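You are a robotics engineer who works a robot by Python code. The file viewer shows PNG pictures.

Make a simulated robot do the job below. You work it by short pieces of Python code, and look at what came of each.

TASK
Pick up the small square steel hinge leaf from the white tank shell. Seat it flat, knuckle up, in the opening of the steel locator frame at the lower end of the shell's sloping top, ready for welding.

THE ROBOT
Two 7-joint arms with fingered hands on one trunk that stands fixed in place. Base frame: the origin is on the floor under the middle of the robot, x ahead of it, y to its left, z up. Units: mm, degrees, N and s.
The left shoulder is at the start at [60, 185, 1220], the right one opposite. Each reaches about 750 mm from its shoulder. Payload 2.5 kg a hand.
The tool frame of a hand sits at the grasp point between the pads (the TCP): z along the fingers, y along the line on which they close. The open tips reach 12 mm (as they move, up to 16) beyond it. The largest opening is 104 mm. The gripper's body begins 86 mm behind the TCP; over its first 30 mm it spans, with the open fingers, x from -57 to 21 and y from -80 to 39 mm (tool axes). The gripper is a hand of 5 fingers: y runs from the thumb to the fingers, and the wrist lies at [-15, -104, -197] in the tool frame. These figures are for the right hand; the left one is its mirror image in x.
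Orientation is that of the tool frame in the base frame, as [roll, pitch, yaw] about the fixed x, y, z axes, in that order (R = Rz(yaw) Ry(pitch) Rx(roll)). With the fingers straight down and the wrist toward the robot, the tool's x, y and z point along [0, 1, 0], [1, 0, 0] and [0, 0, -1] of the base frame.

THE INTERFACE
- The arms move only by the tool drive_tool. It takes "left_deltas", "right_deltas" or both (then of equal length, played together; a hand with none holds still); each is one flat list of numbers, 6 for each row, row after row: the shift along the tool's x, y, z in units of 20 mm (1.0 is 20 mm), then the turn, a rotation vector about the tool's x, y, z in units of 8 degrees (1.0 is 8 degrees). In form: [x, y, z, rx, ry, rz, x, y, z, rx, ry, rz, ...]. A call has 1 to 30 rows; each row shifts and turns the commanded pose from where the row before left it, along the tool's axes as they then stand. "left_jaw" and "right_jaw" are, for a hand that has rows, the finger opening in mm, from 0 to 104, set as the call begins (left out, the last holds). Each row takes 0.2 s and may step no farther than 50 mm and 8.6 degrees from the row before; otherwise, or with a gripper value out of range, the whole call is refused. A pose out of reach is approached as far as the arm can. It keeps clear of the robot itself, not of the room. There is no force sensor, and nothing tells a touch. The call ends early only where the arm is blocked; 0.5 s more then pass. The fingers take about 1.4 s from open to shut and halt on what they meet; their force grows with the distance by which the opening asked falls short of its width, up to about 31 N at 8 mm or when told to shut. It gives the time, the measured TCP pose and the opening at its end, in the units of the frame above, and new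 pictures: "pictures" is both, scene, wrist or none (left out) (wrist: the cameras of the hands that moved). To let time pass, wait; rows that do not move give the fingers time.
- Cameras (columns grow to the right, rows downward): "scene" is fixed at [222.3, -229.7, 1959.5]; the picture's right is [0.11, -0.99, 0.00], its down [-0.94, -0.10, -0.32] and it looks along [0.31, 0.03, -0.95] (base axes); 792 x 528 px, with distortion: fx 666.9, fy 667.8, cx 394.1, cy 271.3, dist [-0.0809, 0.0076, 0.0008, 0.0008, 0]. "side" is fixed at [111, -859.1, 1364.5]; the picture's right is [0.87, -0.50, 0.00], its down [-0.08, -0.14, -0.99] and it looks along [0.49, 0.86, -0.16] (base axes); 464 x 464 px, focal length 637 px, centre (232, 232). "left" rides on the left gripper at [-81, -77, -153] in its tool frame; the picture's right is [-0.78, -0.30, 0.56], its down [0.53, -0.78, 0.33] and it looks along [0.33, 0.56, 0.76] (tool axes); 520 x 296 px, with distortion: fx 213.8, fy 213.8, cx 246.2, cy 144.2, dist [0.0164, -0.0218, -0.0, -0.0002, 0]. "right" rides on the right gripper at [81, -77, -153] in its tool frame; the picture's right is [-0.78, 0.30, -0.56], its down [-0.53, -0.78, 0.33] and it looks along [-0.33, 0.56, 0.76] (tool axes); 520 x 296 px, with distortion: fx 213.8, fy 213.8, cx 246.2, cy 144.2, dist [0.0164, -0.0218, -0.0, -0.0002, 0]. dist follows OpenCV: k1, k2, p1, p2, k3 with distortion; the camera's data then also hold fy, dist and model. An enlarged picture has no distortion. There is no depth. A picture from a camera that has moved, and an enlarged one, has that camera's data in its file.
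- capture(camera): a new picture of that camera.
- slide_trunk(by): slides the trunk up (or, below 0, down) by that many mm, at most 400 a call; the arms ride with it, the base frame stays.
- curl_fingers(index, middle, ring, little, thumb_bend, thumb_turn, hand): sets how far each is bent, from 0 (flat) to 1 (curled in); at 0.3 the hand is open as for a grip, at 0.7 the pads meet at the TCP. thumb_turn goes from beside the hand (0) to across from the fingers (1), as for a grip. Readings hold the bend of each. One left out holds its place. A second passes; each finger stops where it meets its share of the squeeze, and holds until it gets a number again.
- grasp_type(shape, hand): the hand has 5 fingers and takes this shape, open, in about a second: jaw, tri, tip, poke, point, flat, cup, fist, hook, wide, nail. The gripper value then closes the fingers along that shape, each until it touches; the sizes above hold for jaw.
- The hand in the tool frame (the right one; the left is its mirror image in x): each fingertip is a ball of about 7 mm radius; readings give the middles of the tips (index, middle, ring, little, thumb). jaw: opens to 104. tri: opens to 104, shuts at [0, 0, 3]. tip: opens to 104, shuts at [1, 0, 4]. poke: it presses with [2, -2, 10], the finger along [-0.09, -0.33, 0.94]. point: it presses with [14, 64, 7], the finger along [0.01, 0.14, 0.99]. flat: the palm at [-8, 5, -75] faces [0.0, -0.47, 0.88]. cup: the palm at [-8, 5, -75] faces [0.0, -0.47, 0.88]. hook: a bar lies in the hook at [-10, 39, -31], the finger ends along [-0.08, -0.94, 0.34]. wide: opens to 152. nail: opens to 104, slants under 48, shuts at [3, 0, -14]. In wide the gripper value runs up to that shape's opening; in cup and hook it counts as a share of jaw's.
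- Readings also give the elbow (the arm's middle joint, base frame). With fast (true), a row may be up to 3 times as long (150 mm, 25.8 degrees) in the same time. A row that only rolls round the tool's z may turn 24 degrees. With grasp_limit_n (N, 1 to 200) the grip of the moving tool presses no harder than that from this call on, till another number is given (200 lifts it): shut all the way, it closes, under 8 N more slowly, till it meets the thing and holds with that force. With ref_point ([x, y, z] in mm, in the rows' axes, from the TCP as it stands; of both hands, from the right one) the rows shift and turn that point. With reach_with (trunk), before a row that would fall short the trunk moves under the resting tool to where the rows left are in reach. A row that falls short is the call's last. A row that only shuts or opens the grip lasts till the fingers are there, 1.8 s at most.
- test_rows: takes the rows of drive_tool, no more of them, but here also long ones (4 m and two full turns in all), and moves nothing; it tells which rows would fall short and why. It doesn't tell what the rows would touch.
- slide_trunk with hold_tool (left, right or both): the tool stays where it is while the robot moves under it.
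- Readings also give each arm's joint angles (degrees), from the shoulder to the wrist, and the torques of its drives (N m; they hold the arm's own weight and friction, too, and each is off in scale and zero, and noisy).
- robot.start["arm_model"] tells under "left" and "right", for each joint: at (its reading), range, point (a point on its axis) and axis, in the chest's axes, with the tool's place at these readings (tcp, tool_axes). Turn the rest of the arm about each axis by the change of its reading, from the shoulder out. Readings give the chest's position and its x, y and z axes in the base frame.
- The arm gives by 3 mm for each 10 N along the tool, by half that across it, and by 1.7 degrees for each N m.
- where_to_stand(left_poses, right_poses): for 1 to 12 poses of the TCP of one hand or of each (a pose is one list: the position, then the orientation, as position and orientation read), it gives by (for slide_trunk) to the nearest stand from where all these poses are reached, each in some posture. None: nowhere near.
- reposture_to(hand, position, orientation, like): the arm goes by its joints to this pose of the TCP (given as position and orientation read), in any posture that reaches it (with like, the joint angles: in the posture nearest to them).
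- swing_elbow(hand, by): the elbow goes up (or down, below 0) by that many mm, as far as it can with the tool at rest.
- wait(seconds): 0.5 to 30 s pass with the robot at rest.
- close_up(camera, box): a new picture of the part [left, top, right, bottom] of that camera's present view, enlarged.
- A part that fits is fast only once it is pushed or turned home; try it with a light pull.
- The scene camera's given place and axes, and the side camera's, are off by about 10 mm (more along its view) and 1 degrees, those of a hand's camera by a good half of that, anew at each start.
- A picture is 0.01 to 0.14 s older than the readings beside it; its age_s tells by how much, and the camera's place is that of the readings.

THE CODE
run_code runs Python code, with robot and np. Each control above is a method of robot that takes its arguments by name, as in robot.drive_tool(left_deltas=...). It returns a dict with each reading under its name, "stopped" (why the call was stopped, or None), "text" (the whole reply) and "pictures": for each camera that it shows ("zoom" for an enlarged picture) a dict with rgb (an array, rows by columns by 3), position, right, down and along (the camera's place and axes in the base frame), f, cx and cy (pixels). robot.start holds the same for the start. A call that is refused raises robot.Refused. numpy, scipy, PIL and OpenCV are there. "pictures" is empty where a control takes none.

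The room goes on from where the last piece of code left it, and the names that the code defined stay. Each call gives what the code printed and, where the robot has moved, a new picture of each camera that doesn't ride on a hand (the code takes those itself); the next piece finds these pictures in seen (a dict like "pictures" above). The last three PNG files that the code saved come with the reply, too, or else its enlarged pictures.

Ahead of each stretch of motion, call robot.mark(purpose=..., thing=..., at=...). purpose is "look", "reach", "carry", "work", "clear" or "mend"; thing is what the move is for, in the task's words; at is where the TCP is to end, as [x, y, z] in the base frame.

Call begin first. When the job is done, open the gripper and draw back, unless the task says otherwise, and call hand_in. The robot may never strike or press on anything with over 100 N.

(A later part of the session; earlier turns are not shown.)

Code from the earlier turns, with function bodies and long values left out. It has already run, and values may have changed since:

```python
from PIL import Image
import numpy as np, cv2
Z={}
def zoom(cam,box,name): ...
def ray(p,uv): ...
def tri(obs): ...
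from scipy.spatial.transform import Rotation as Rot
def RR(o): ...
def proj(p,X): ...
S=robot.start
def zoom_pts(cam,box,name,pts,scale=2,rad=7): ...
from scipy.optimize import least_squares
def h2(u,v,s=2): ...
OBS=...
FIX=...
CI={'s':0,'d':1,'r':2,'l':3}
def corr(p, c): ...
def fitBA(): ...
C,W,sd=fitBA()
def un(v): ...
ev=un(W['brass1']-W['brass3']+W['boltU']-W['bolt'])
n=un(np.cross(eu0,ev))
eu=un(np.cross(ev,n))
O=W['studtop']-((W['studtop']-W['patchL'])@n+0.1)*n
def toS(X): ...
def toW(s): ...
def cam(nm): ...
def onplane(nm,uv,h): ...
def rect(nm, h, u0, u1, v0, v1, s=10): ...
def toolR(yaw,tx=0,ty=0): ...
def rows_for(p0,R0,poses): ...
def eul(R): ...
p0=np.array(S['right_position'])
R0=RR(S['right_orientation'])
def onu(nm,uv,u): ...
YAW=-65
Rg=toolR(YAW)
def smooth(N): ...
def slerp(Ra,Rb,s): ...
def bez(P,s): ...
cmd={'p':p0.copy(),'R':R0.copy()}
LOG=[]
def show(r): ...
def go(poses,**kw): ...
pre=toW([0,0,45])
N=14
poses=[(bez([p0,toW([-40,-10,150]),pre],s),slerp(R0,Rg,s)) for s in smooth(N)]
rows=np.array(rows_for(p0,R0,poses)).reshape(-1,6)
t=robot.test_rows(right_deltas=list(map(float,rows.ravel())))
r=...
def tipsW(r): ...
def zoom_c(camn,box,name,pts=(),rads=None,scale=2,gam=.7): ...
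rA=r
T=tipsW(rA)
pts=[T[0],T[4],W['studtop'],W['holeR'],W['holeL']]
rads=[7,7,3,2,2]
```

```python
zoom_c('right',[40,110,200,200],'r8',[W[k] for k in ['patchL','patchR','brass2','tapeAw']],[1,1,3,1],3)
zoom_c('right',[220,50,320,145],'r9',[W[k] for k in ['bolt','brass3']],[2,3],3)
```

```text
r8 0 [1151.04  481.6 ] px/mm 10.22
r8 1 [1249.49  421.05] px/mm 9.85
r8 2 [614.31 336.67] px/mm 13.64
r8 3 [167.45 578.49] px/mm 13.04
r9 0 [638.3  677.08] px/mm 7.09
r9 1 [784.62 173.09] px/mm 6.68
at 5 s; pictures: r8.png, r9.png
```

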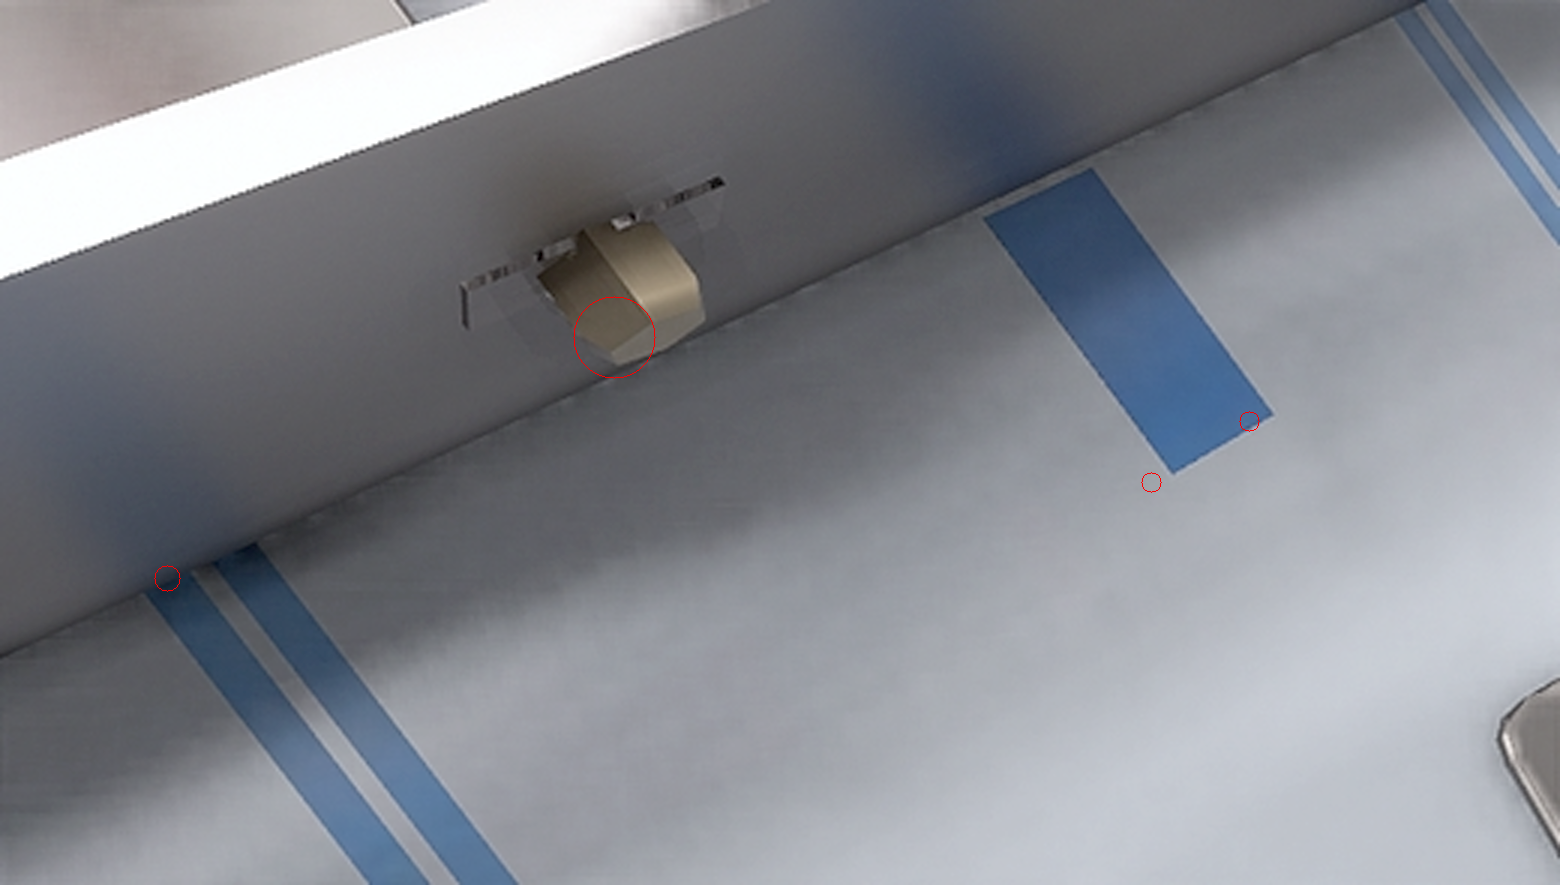

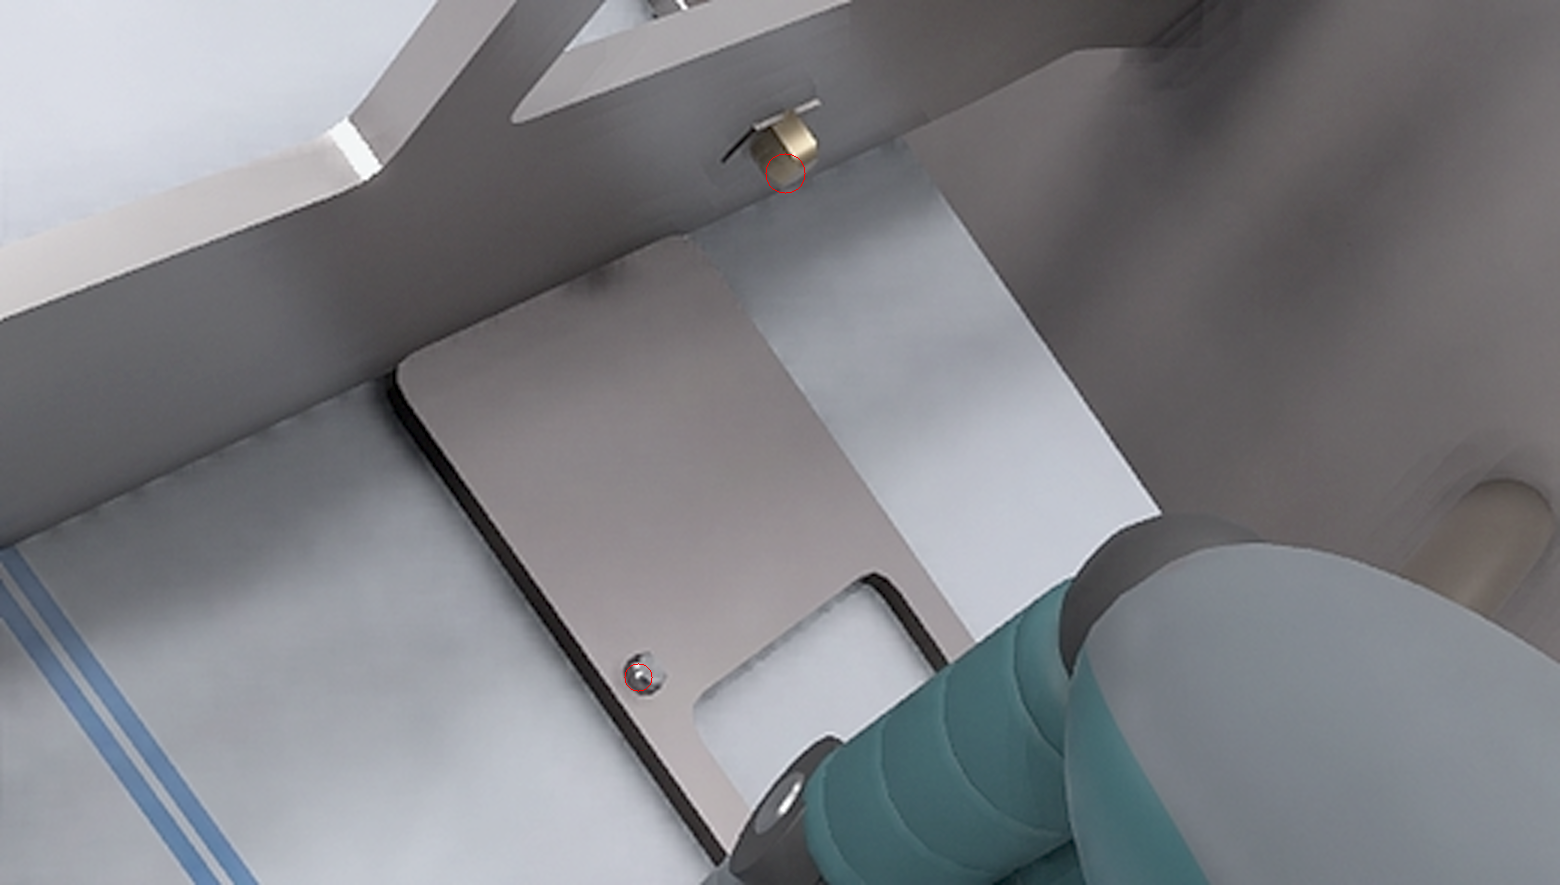

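```python
OBS['studtop']+=[('r7',h2(701,415,3))]
OBS['holeR']+=[('r7',h2(697,231,3))]
OBS['holeL']+=[('r7',h2(424,409,3))]
OBS['patchL']+=[('r8',h2(1173,474,3))]
OBS['patchR']+=[('r8',h2(1273,414,3))]
OBS['brass2']+=[('r8',h2(657,332,3))]
OBS['tapeAw']+=[('r8',h2(202,569,3))]
OBS['bolt']+=[('r9',h2(651,672,3))]
OBS['brass3']+=[('r9',h2(797,170,3))]
FIX2=[('d7',h2(326,263),T[4]),('d7',h2(611,387),T[0]),('r7',h2(912,216,3),T[0]),('r7',h2(804,588,3),T[4]),('l7',h2(747,426,3),T[4])]
FIRST={'r1','r2','r3','r4','r5'}
def fitBA2():
    names=list(OBS)
    X0=np.array([W[n] for n in names])
    def cc(im,x):
        p=corr(Z[im],x[:24].reshape(4,6)[CI[im[0]]])
        if im in FIRST: p=corr(p,x[24:30])
        return p
    def res(x,verbose=False):
        C=x[:24].reshape(4,6);X=x[30:].reshape(-1,3);r=[]
        for n,Xi in zip(names,X):
            for im,uv in OBS[n]:
                p=cc(im,x);dz=(Xi-p['position'])@p['along']
                e=(proj(p,Xi)-uv)*dz/p['f']
                if verbose and np.linalg.norm(e)>0.5: print(n,im,e)
                r+=list(e/0.3)
        for L,s in [(FIX,1.8),(FIX2,.6)]:
          for im,uv,Xi in L:
            p=cc(im,x);dz=(Xi-p['position'])@p['along']
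            e=(proj(p,Xi)-uv)*dz/p['f']
            if verbose: print('fix',im,e)
            r+=list(e/(s if im[0]!='s' else 3))
        for i in range(4):
            s=1 if i<2 else .55
            r+=list(C[i,:3]/(np.array([7,7,12])*s))+list(C[i,3:]/(0.7*s))
        r+=list(x[24:27]/1.)+list(x[27:30]/.2)
        return np.array(r)
    o=least_squares(res,np.r_[C.ravel(),np.zeros(6),X0.ravel()],loss='soft_l1',f_scale=2)
    res(o.x,True);print('first',o.x[24:30])
    cov=np.linalg.inv(o.jac.T@o.jac);sd=np.sqrt(np.diag(cov))
    return o.x[:24].reshape(4,6),dict(zip(names,o.x[30:].reshape(-1,3))),sd[30:].reshape(-1,3)
C2,W2,sd=fitBA2()
print(C2)
for (k,v),s in zip(W2.items(),sd): print(k,v,s,toS(v),toS(v)-toS(W[k]))
Rm=RR(rA['right_orientation']);pm=np.array(rA['right_position'])
print('stud in tool',Rm.T@(W2['studtop']-pm),Rm.T@(W['studtop']-pm))
```

```text
brass3 s1 [-0.38  0.84]
brass3 d1 [ 0.63 -0.21]
fix d4 [0.66 0.35]
fix d4 [-0.14  0.58]
fix d4 [0.62 0.18]
fix d4 [-0.13  0.78]
fix d4 [-0.66 -1.17]
fix d4 [ 0.33 -0.61]
fix r4 [1.23 1.49]
fix r4 [ 0.48 -0.83]
fix r4 [0.28 0.1 ]
fix r4 [ 0.51 -4.23]
fix l4 [-0.35  0.72]
fix l4 [-0.29  0.8 ]
fix l4 [-0.62  1.  ]
fix l4 [-1.75 -0.2 ]
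fix s6 [-1.63  1.34]
fix d7 [-0.26 -0.16]
fix d7 [0.2  0.21]
fix r7 [0.71 0.06]
fix r7 [-0.44 -0.43]
fix l7 [0.32 0.38]
first [ 0.08  0.07 -0.31  0.07 -0.01  0.  ]
[[ 2.73  1.   -7.85 -0.96  0.67  0.98]
 [ 2.68 -1.75 -4.44 -0.24 -0.28  0.42]
 [-1.47 -0.4  -7.7   0.14  0.03 -0.24]
 [ 7.38 -0.91  6.01 -0.1   0.07  0.3 ]]
studtop [ 525.35 -270.18 1132.15] [0.36 0.35 0.47] [-0.89 -1.5  14.37] [-0.89 -1.5  -0.03]
holeR [ 538.04 -284.39 1114.8 ] [0.38 0.37 0.51] [ 10.99 -20.91   2.29] [-0.93 -1.58 -0.03]
holeL [ 539.01 -249.58 1124.16] [0.4  0.37 0.62] [14.98 14.92  1.99] [-0.9  -1.51 -0.05]
bolt [ 572.7  -354.57 1098.15] [0.46 0.44 0.59] [ 39.28 -95.6    7.3 ] [-1.2  -1.75  0.17]
tapeA [ 454.02 -177.07 1147.6 ] [0.42 0.41 0.53] [-63.39  97.89  -0.21] [-0.75 -1.18 -0.1 ]
tapeB [ 463.92 -292.33 1115.25] [0.39 0.41 0.49] [-63.52 -22.24   0.32] [-1.07 -1.36  0.06]
patchL [ 586.03 -227.03 1125.4 ] [0.42 0.39 0.57] [63.89 32.96 -0.01] [-0.79 -1.62 -0.11]
patchR [ 587.15 -238.27 1122.09] [0.43 0.39 0.56] [64.03 21.19 -0.09] [-0.9  -1.67 -0.02]
brass2 [ 609.74 -197.71 1166.48] [0.48 0.43 0.62] [88.81 70.32 33.05] [-0.82 -1.66 -0.04]
brass3 [ 628.15 -415.37 1104.2 ] [0.62 0.56 0.71] [  88.34 -156.82   32.88] [-1.36 -1.95  0.32]
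brass1 [ 593.93   -6.83 1220.13] [0.89 0.76 1.  ] [ 89.59 269.22  32.28] [-0.16 -1.33 -0.3 ]
boltU [ 537.22   66.9  1217.82] [1.07 1.13 1.2 ] [ 40.4  343.96   6.74] [-0.03 -1.12 -0.39]
tapeAw [ 612.37 -161.61 1141.7 ] [0.54 0.47 0.69] [95.82 97.92 -0.32] [-0.56 -1.58 -0.22]
stud in tool [-0.55  3.46 33.07] [ 0.89  2.48 33.03]
at 5 s; pictures: none, as the robot has not moved
```

```python
C,W=C2,W2
ev=un(W['brass1']-W['brass3']+W['boltU']-W['bolt'])
n=un(np.cross(un(W['tapeAw']-W['tapeA']),ev));eu=un(np.cross(ev,n))
O=W['studtop']-14.4*n;F=np.array([eu,ev,n]).T
for k in W: print(k,toS(W[k]))
Rg=toolR(YAW)
def meas(r): return np.array(r['right_position']),RR(r['right_orientation'])
def sync(r):
    cmd['p'],cmd['R']=meas(r)
sync(rA)
tgt=toW([0,0,15.0])-Rg@np.array([0.2,0.2,0])
pa,Ra=cmd['p'].copy(),cmd['R'].copy()
mid=tgt+n*18
poses=[(bez([pa,mid,tgt],s),slerp(Ra,Rg,s)) for s in smooth(7)]
robot.mark(purpose='reach',thing='hinge leaf',at=[float(x) for x in tgt])
rB=go(poses,right_jaw=14)
T=tipsW(rB)
pts=[T[0],T[4],W['studtop'],W['holeR'],W['holeL']];rads=[7,7,3,2,2]
zoom_c('side',[250,290,330,370],'d8',pts,rads)
zoom_c('right',[190,140,300,225],'r10',pts,rads,3)
zoom_c('left',[395,25,470,82],'l8',pts,rads,3)
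```

```text
studtop [ 0.   0.  14.4]
holeR [ 11.94 -19.37   2.3 ]
holeL [15.83 16.48  2.05]
bolt [ 40.43 -93.98   7.23]
tapeA [-62.76  99.23  -0.09]
tapeB [-62.57 -20.89   0.27]
patchL [64.69 34.66  0.11]
patchR [64.87 22.88  0.01]
brass2 [89.48 72.04 33.23]
brass3 [  89.64 -155.1    32.76]
brass1 [ 89.72 270.94  32.73]
boltU [ 40.35 345.58   7.26]
tapeAw [96.45 99.7  -0.09]
stopped None t 6.4 TCP S [-0.17  1.34 13.23] cmd S [-0.27  0.1  15.  ] rot err [ 0.02  0.26 -0.08] open 12.2
tips tool [[0.8, 12.8, 3.6], [-8.1, -4.4, -46.5], [-25.5, -7.2, -56.2], [-36.7, -8.5, -61.5], [-0.1, -14.0, 3.1]]
tips S [[  5.99  -9.91   9.63]
 [ -9.56   1.79  59.7 ]
 [-26.54  -3.08  69.32]
 [-37.26  -6.66  74.57]
 [ -6.18  13.98  10.14]]
joints [-46.7, 142.2, 46.1, 78.9, 102.9, -79.2, 90.9] torq [8.54, 2.02, 3.76, -1.84, -0.33, -0.02, -0.07] bend [0.65, 0.93, 0.95, 0.96, 0.66, 1.0] elbow [227.0, -337.8, 1365.6] chest [4.6, -1.9, 1220.2]
d8 0 [560.19 523.28] px/mm 9.89
d8 1 [325.87 417.77] px/mm 9.76
d8 2 [464.57 441.87] px/mm 9.86
d8 3 [647.6  624.65] px/mm 9.91
d8 4 [458.99 441.49] px/mm 9.54
r10 0 [812.89 352.33] px/mm 10.99
r10 1 [731.82 627.47] px/mm 11.87
r10 2 [815.99 459.95] px/mm 11.54
r10 3 [792.62 264.38] px/mm 10.41
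r10 4 [514.37 454.44] px/mm 11.67
l8 0 [783.16 409.18] px/mm 10.05
l8 1 [667.62 587.81] px/mm 10.25
l8 2 [760.04 447.77] px/mm 10.27
l8 3 [792.77 396.31] px/mm 9.78
l8 4 [436.59 562.27] px/mm 9.63
at 8 s; pictures: scene, side, d8.png, r10.png, l8.png
```

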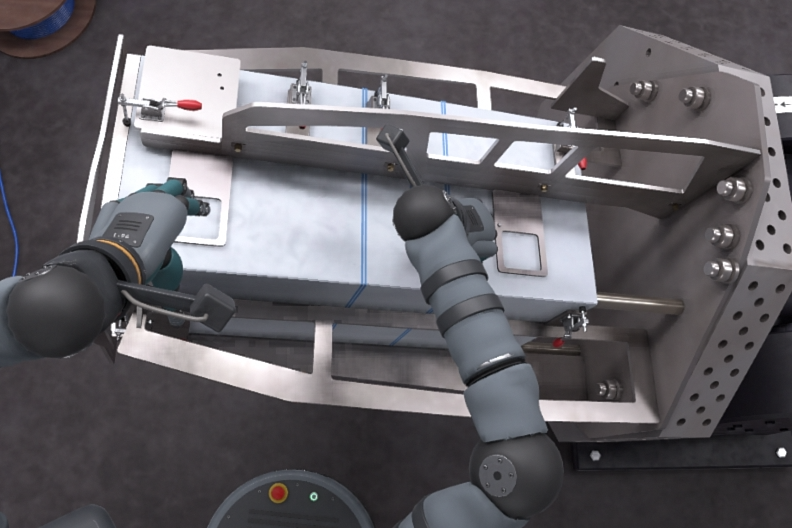

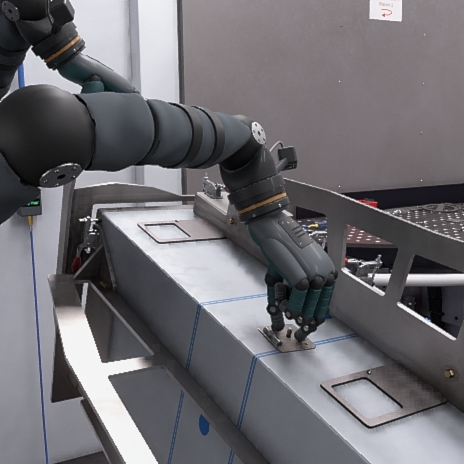

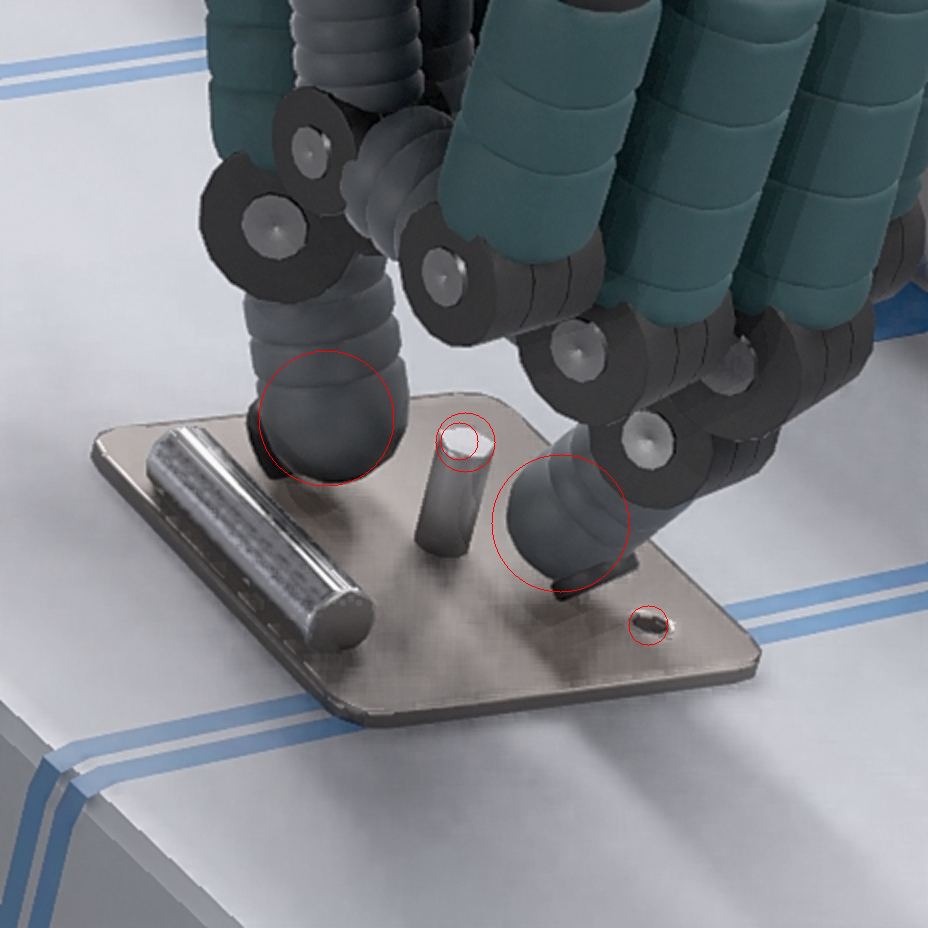

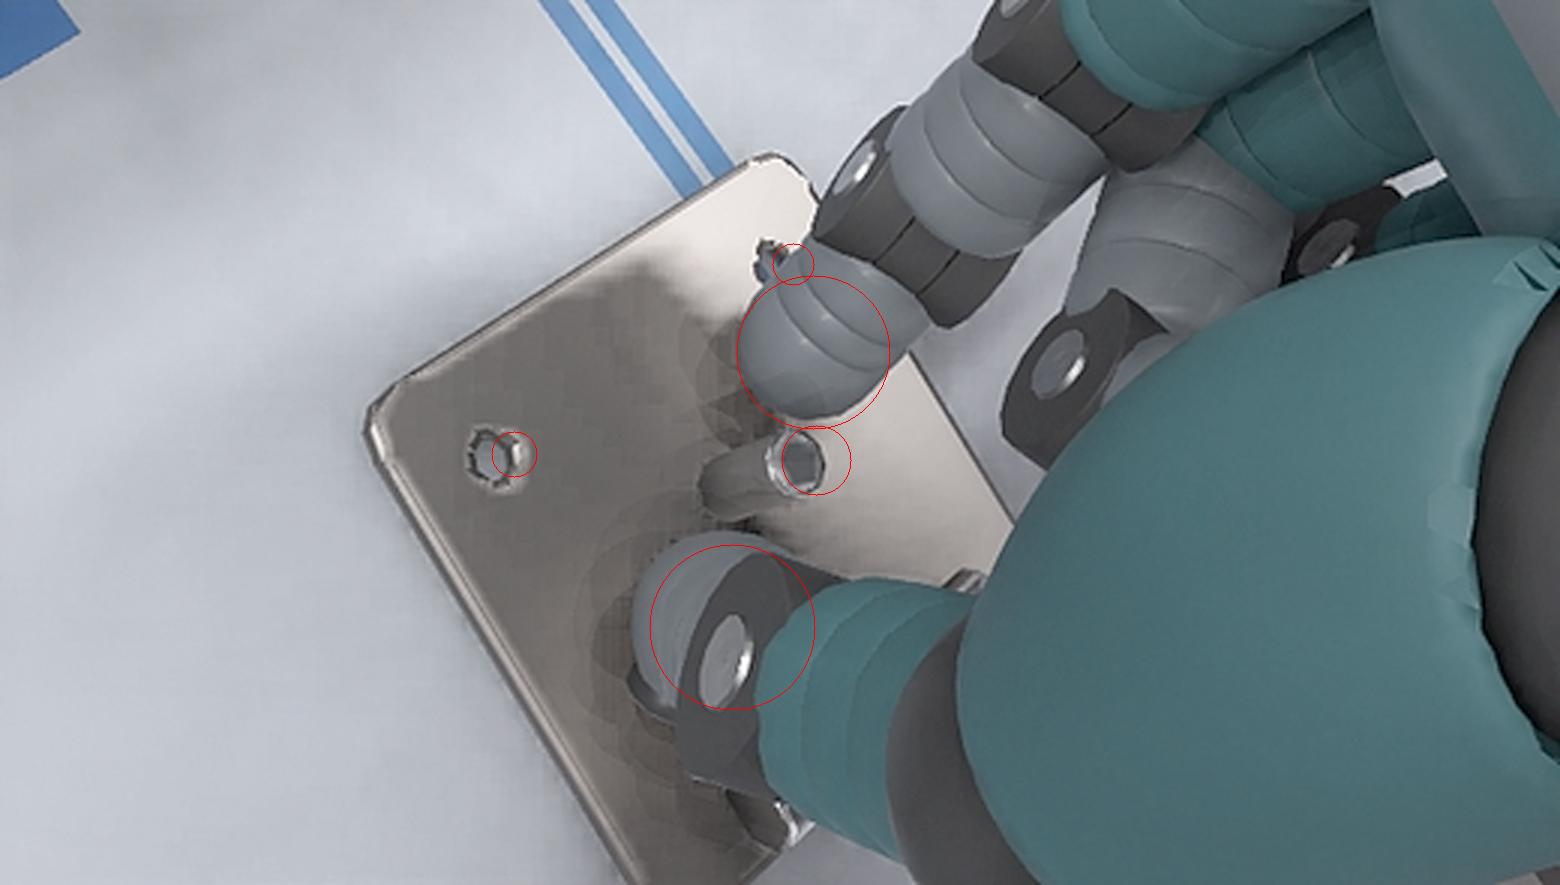

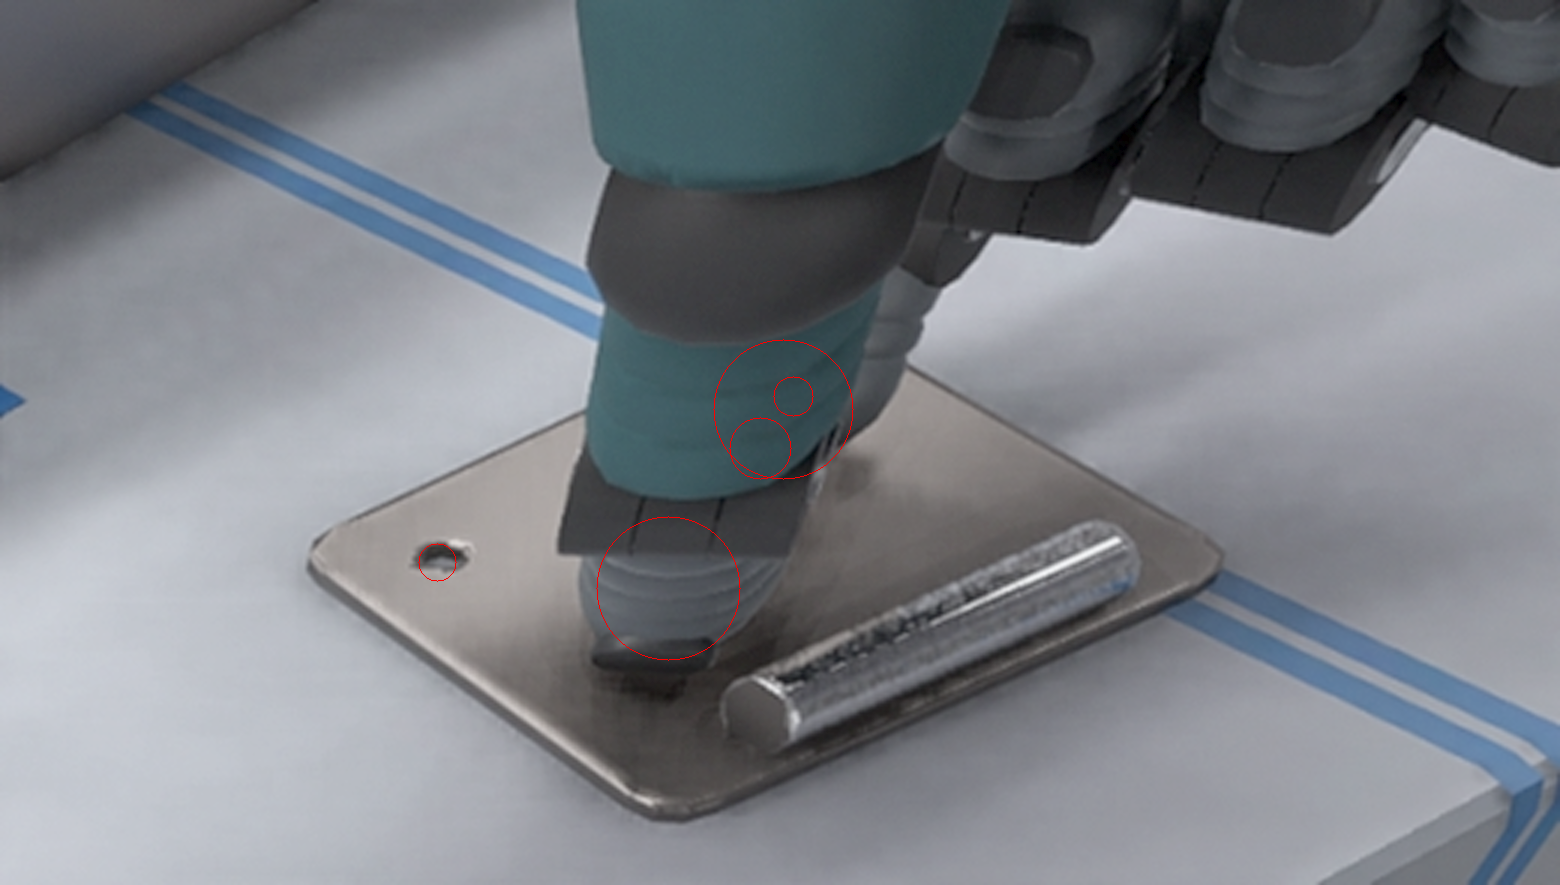

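```python
rC=go([(cmd['p'],cmd['R'])],right_jaw=0,grasp_limit_n=7.5)
T=tipsW(rC)
pts=[T[0],T[4],W['studtop'],W['holeR'],W['holeL']];rads=[7,7,3,2,2]
zoom_c('side',[250,290,330,370],'d9',pts,rads)
zoom_c('right',[190,140,300,225],'r11',pts,rads,3)
zoom_c('left',[395,25,470,82],'l9',pts,rads,3)
```

```text
stopped None t 12.2 TCP S [ 0.95 -0.16 14.22] cmd S [-0.27  0.1  15.  ] rot err [ 0.21 -0.17  0.24] open 0.3
tips tool [[2.0, 7.0, 4.4], [-8.7, -4.0, -48.2], [-25.5, -7.2, -56.2], [-35.8, -8.3, -63.1], [-0.2, -8.7, 2.5]]
tips S [[  5.68  -5.67   9.79]
 [ -8.42  -0.27  62.46]
 [-24.98  -4.42  70.53]
 [-34.77  -7.74  77.46]
 [ -2.88   7.66  11.76]]
joints [-46.9, 142.5, 46.1, 78.0, 103.3, -79.6, 90.4] torq [8.23, 3.03, 4.19, -2.14, -0.13, -0.02, -0.08] bend [0.68, 0.94, 0.95, 0.97, 0.7, 1.0] elbow [232.2, -338.5, 1362.7] chest [4.5, -2.1, 1220.1]
d9 0 [532.2  500.97] px/mm 9.86
d9 1 [391.41 430.51] px/mm 9.8
d9 2 [464.57 441.87] px/mm 9.86
d9 3 [647.6  624.65] px/mm 9.91
d9 4 [458.99 441.49] px/mm 9.54
r11 0 [776.92 380.49] px/mm 11.2
r11 1 [753.49 546.61] px/mm 11.76
r11 2 [804.92 459.81] px/mm 11.59
r11 3 [781.83 262.33] px/mm 10.46
r11 4 [501.66 453.54] px/mm 11.74
l9 0 [747.64 431.57] px/mm 10.05
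l9 1 [704.63 524.94] px/mm 10.24
l9 2 [760.87 447.94] px/mm 10.27
l9 3 [793.58 396.43] px/mm 9.78
l9 4 [437.3  562.41] px/mm 9.63
at 14 s; pictures: scene, side, d9.png, r11.png, l9.png
```

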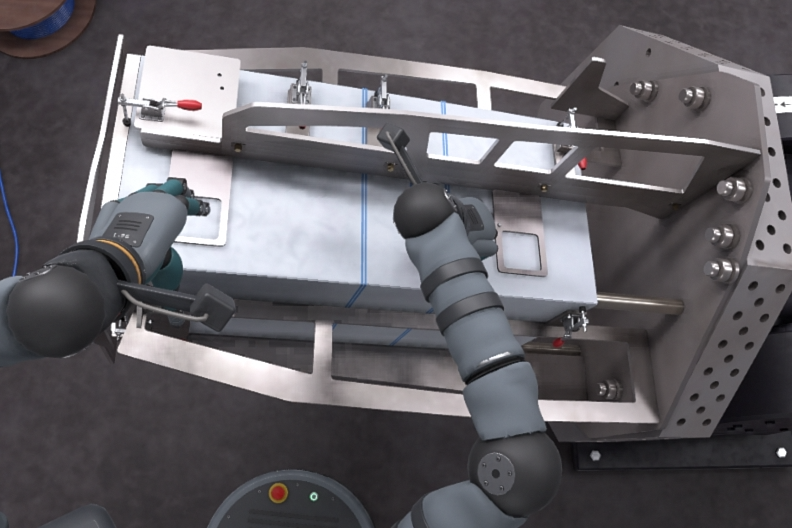

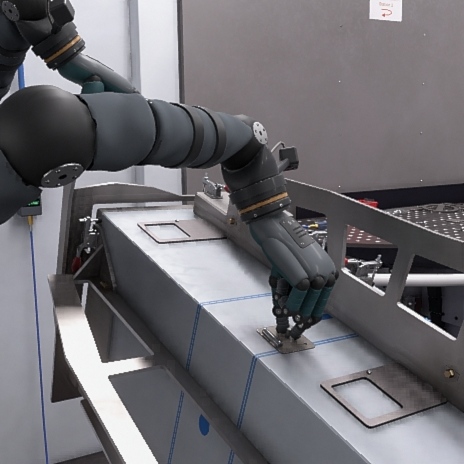

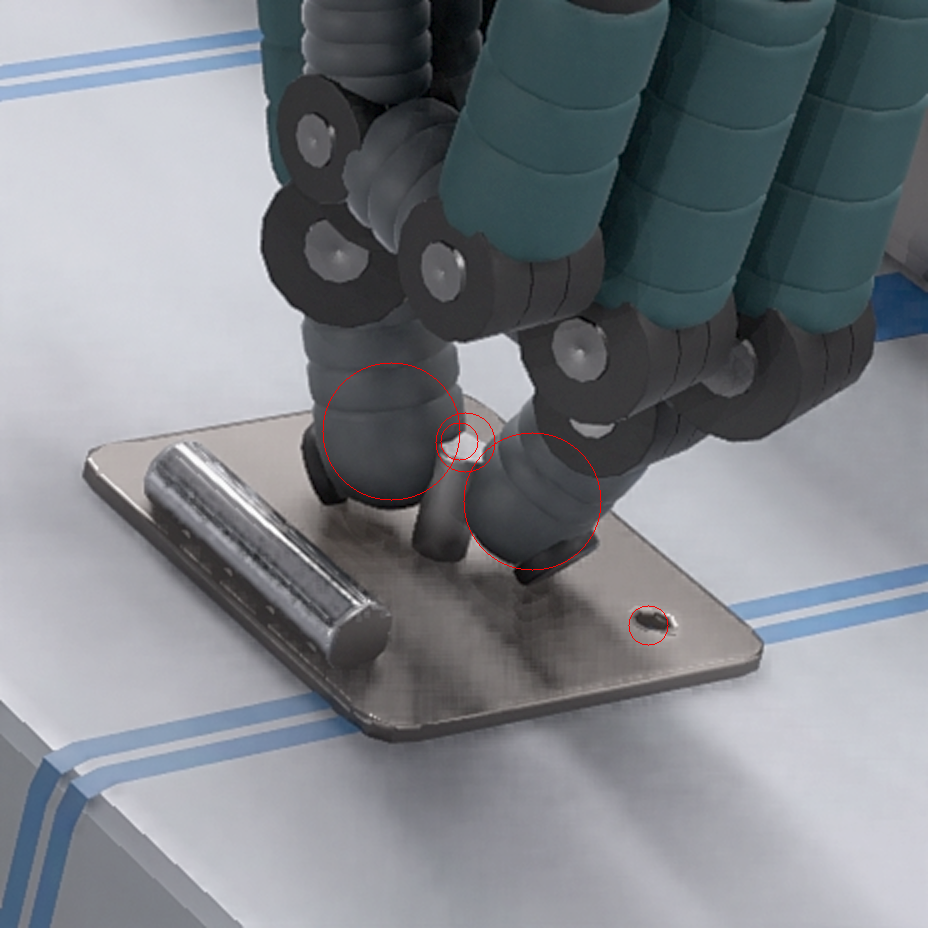

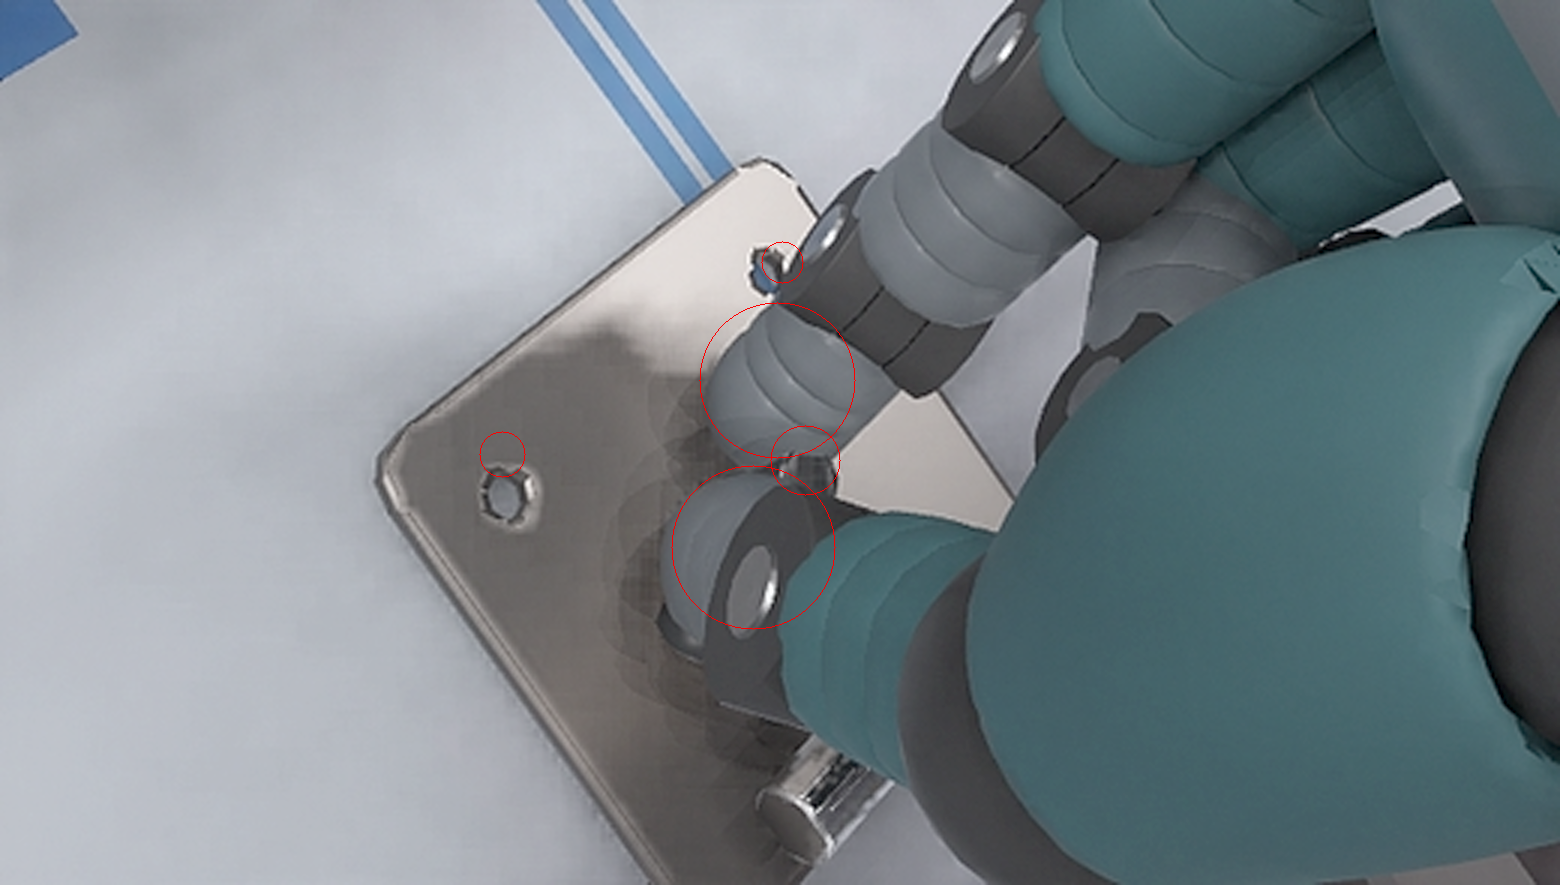

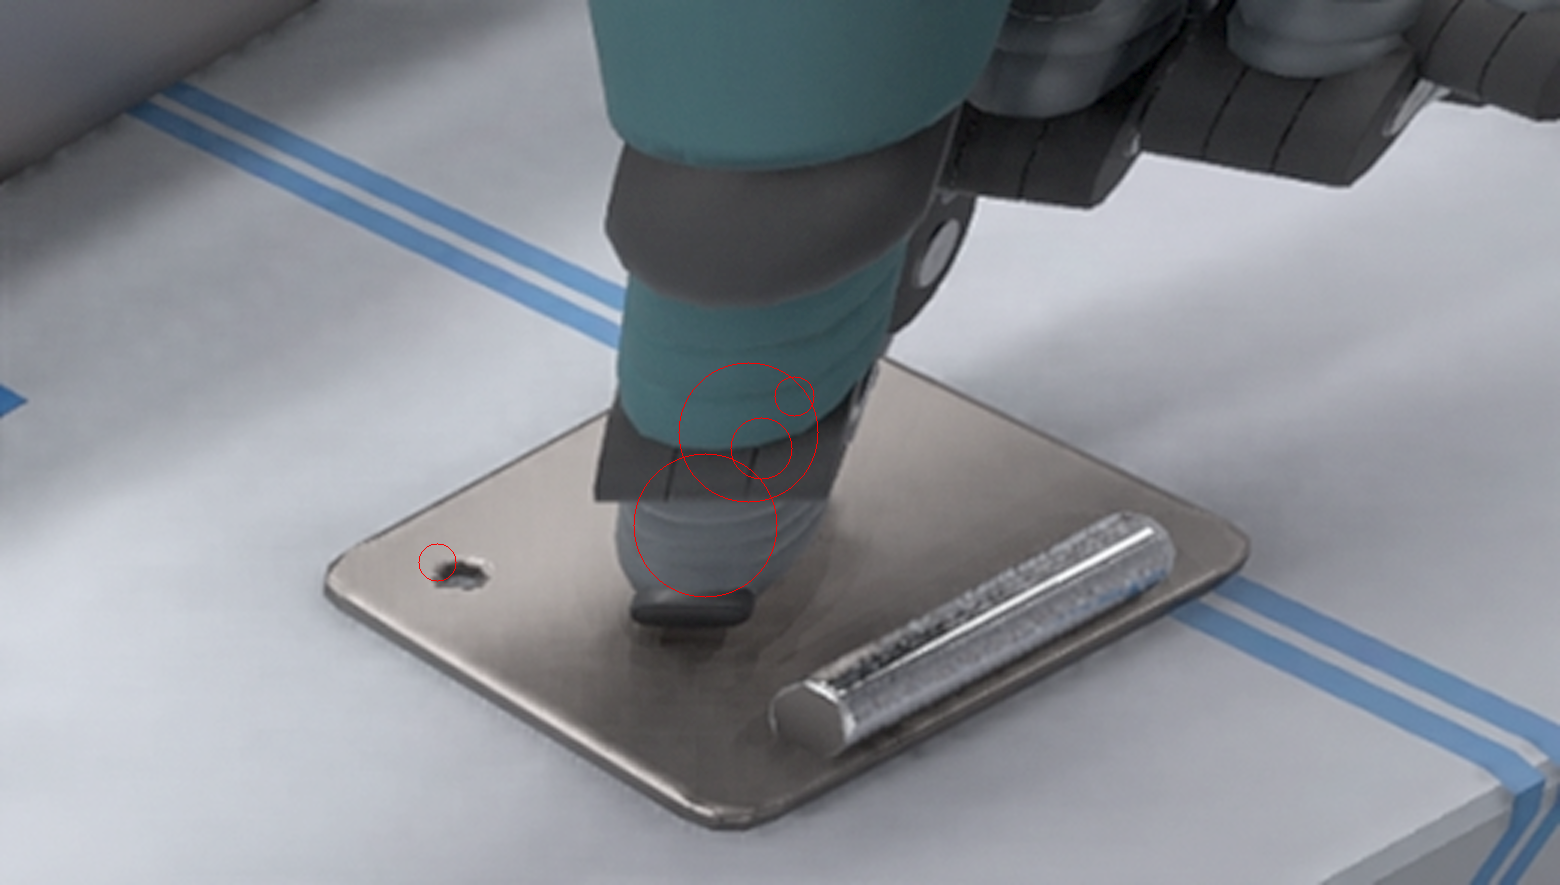

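```python
robot.mark(purpose='carry',thing='hinge leaf',at=[float(x) for x in toW([8,-126.4,15])])
pa=cmd['p'].copy()
rD=go([(pa+n*16*s,Rg) for s in smooth(5)])
T=tipsW(rD)
pts=[T[0],T[4]];rads=[7,7]
zoom_c('side',[250,280,330,360],'d10',pts,rads)
zoom_c('right',[190,140,300,225],'r12',pts,rads,3)
zoom_c('left',[400,25,475,82],'l10',pts,rads,3)
```

```text
stopped None t 14.9 TCP S [ 0.99  1.02 29.7 ] cmd S [-0.27  0.1  31.  ] rot err [ 0.31 -0.17  0.24] open 0.4
tips tool [[1.3, 7.0, 3.6], [-8.1, -4.7, -53.9], [-25.6, -5.6, -61.2], [-36.0, -7.0, -68.6], [-0.2, -8.7, 2.5]]
tips S [[  5.08  -4.78  26.06]
 [ -8.07   1.71  83.65]
 [-24.3   -4.83  91.  ]
 [-34.29  -7.94  98.44]
 [ -2.85   8.85  27.24]]
joints [-46.0, 142.9, 46.6, 75.7, 104.3, -81.4, 88.1] torq [9.84, 2.99, 4.28, -2.57, -0.53, 0.05, 0.01] bend [0.68, 0.98, 0.99, 1.0, 0.69, 1.0] elbow [230.1, -334.9, 1364.2] chest [4.8, -2.1, 1220.1]
d10 0 [556.75 474.43] px/mm 9.93
d10 1 [416.24 408.64] px/mm 9.86
r12 0 [779.65 387.72] px/mm 11.25
r12 1 [744.9  552.61] px/mm 11.79
l10 0 [723.17 300.44] px/mm 10.41
l10 1 [668.06 400.26] px/mm 10.58
at 15 s; pictures: scene, side, d10.png, r12.png, l10.png
```

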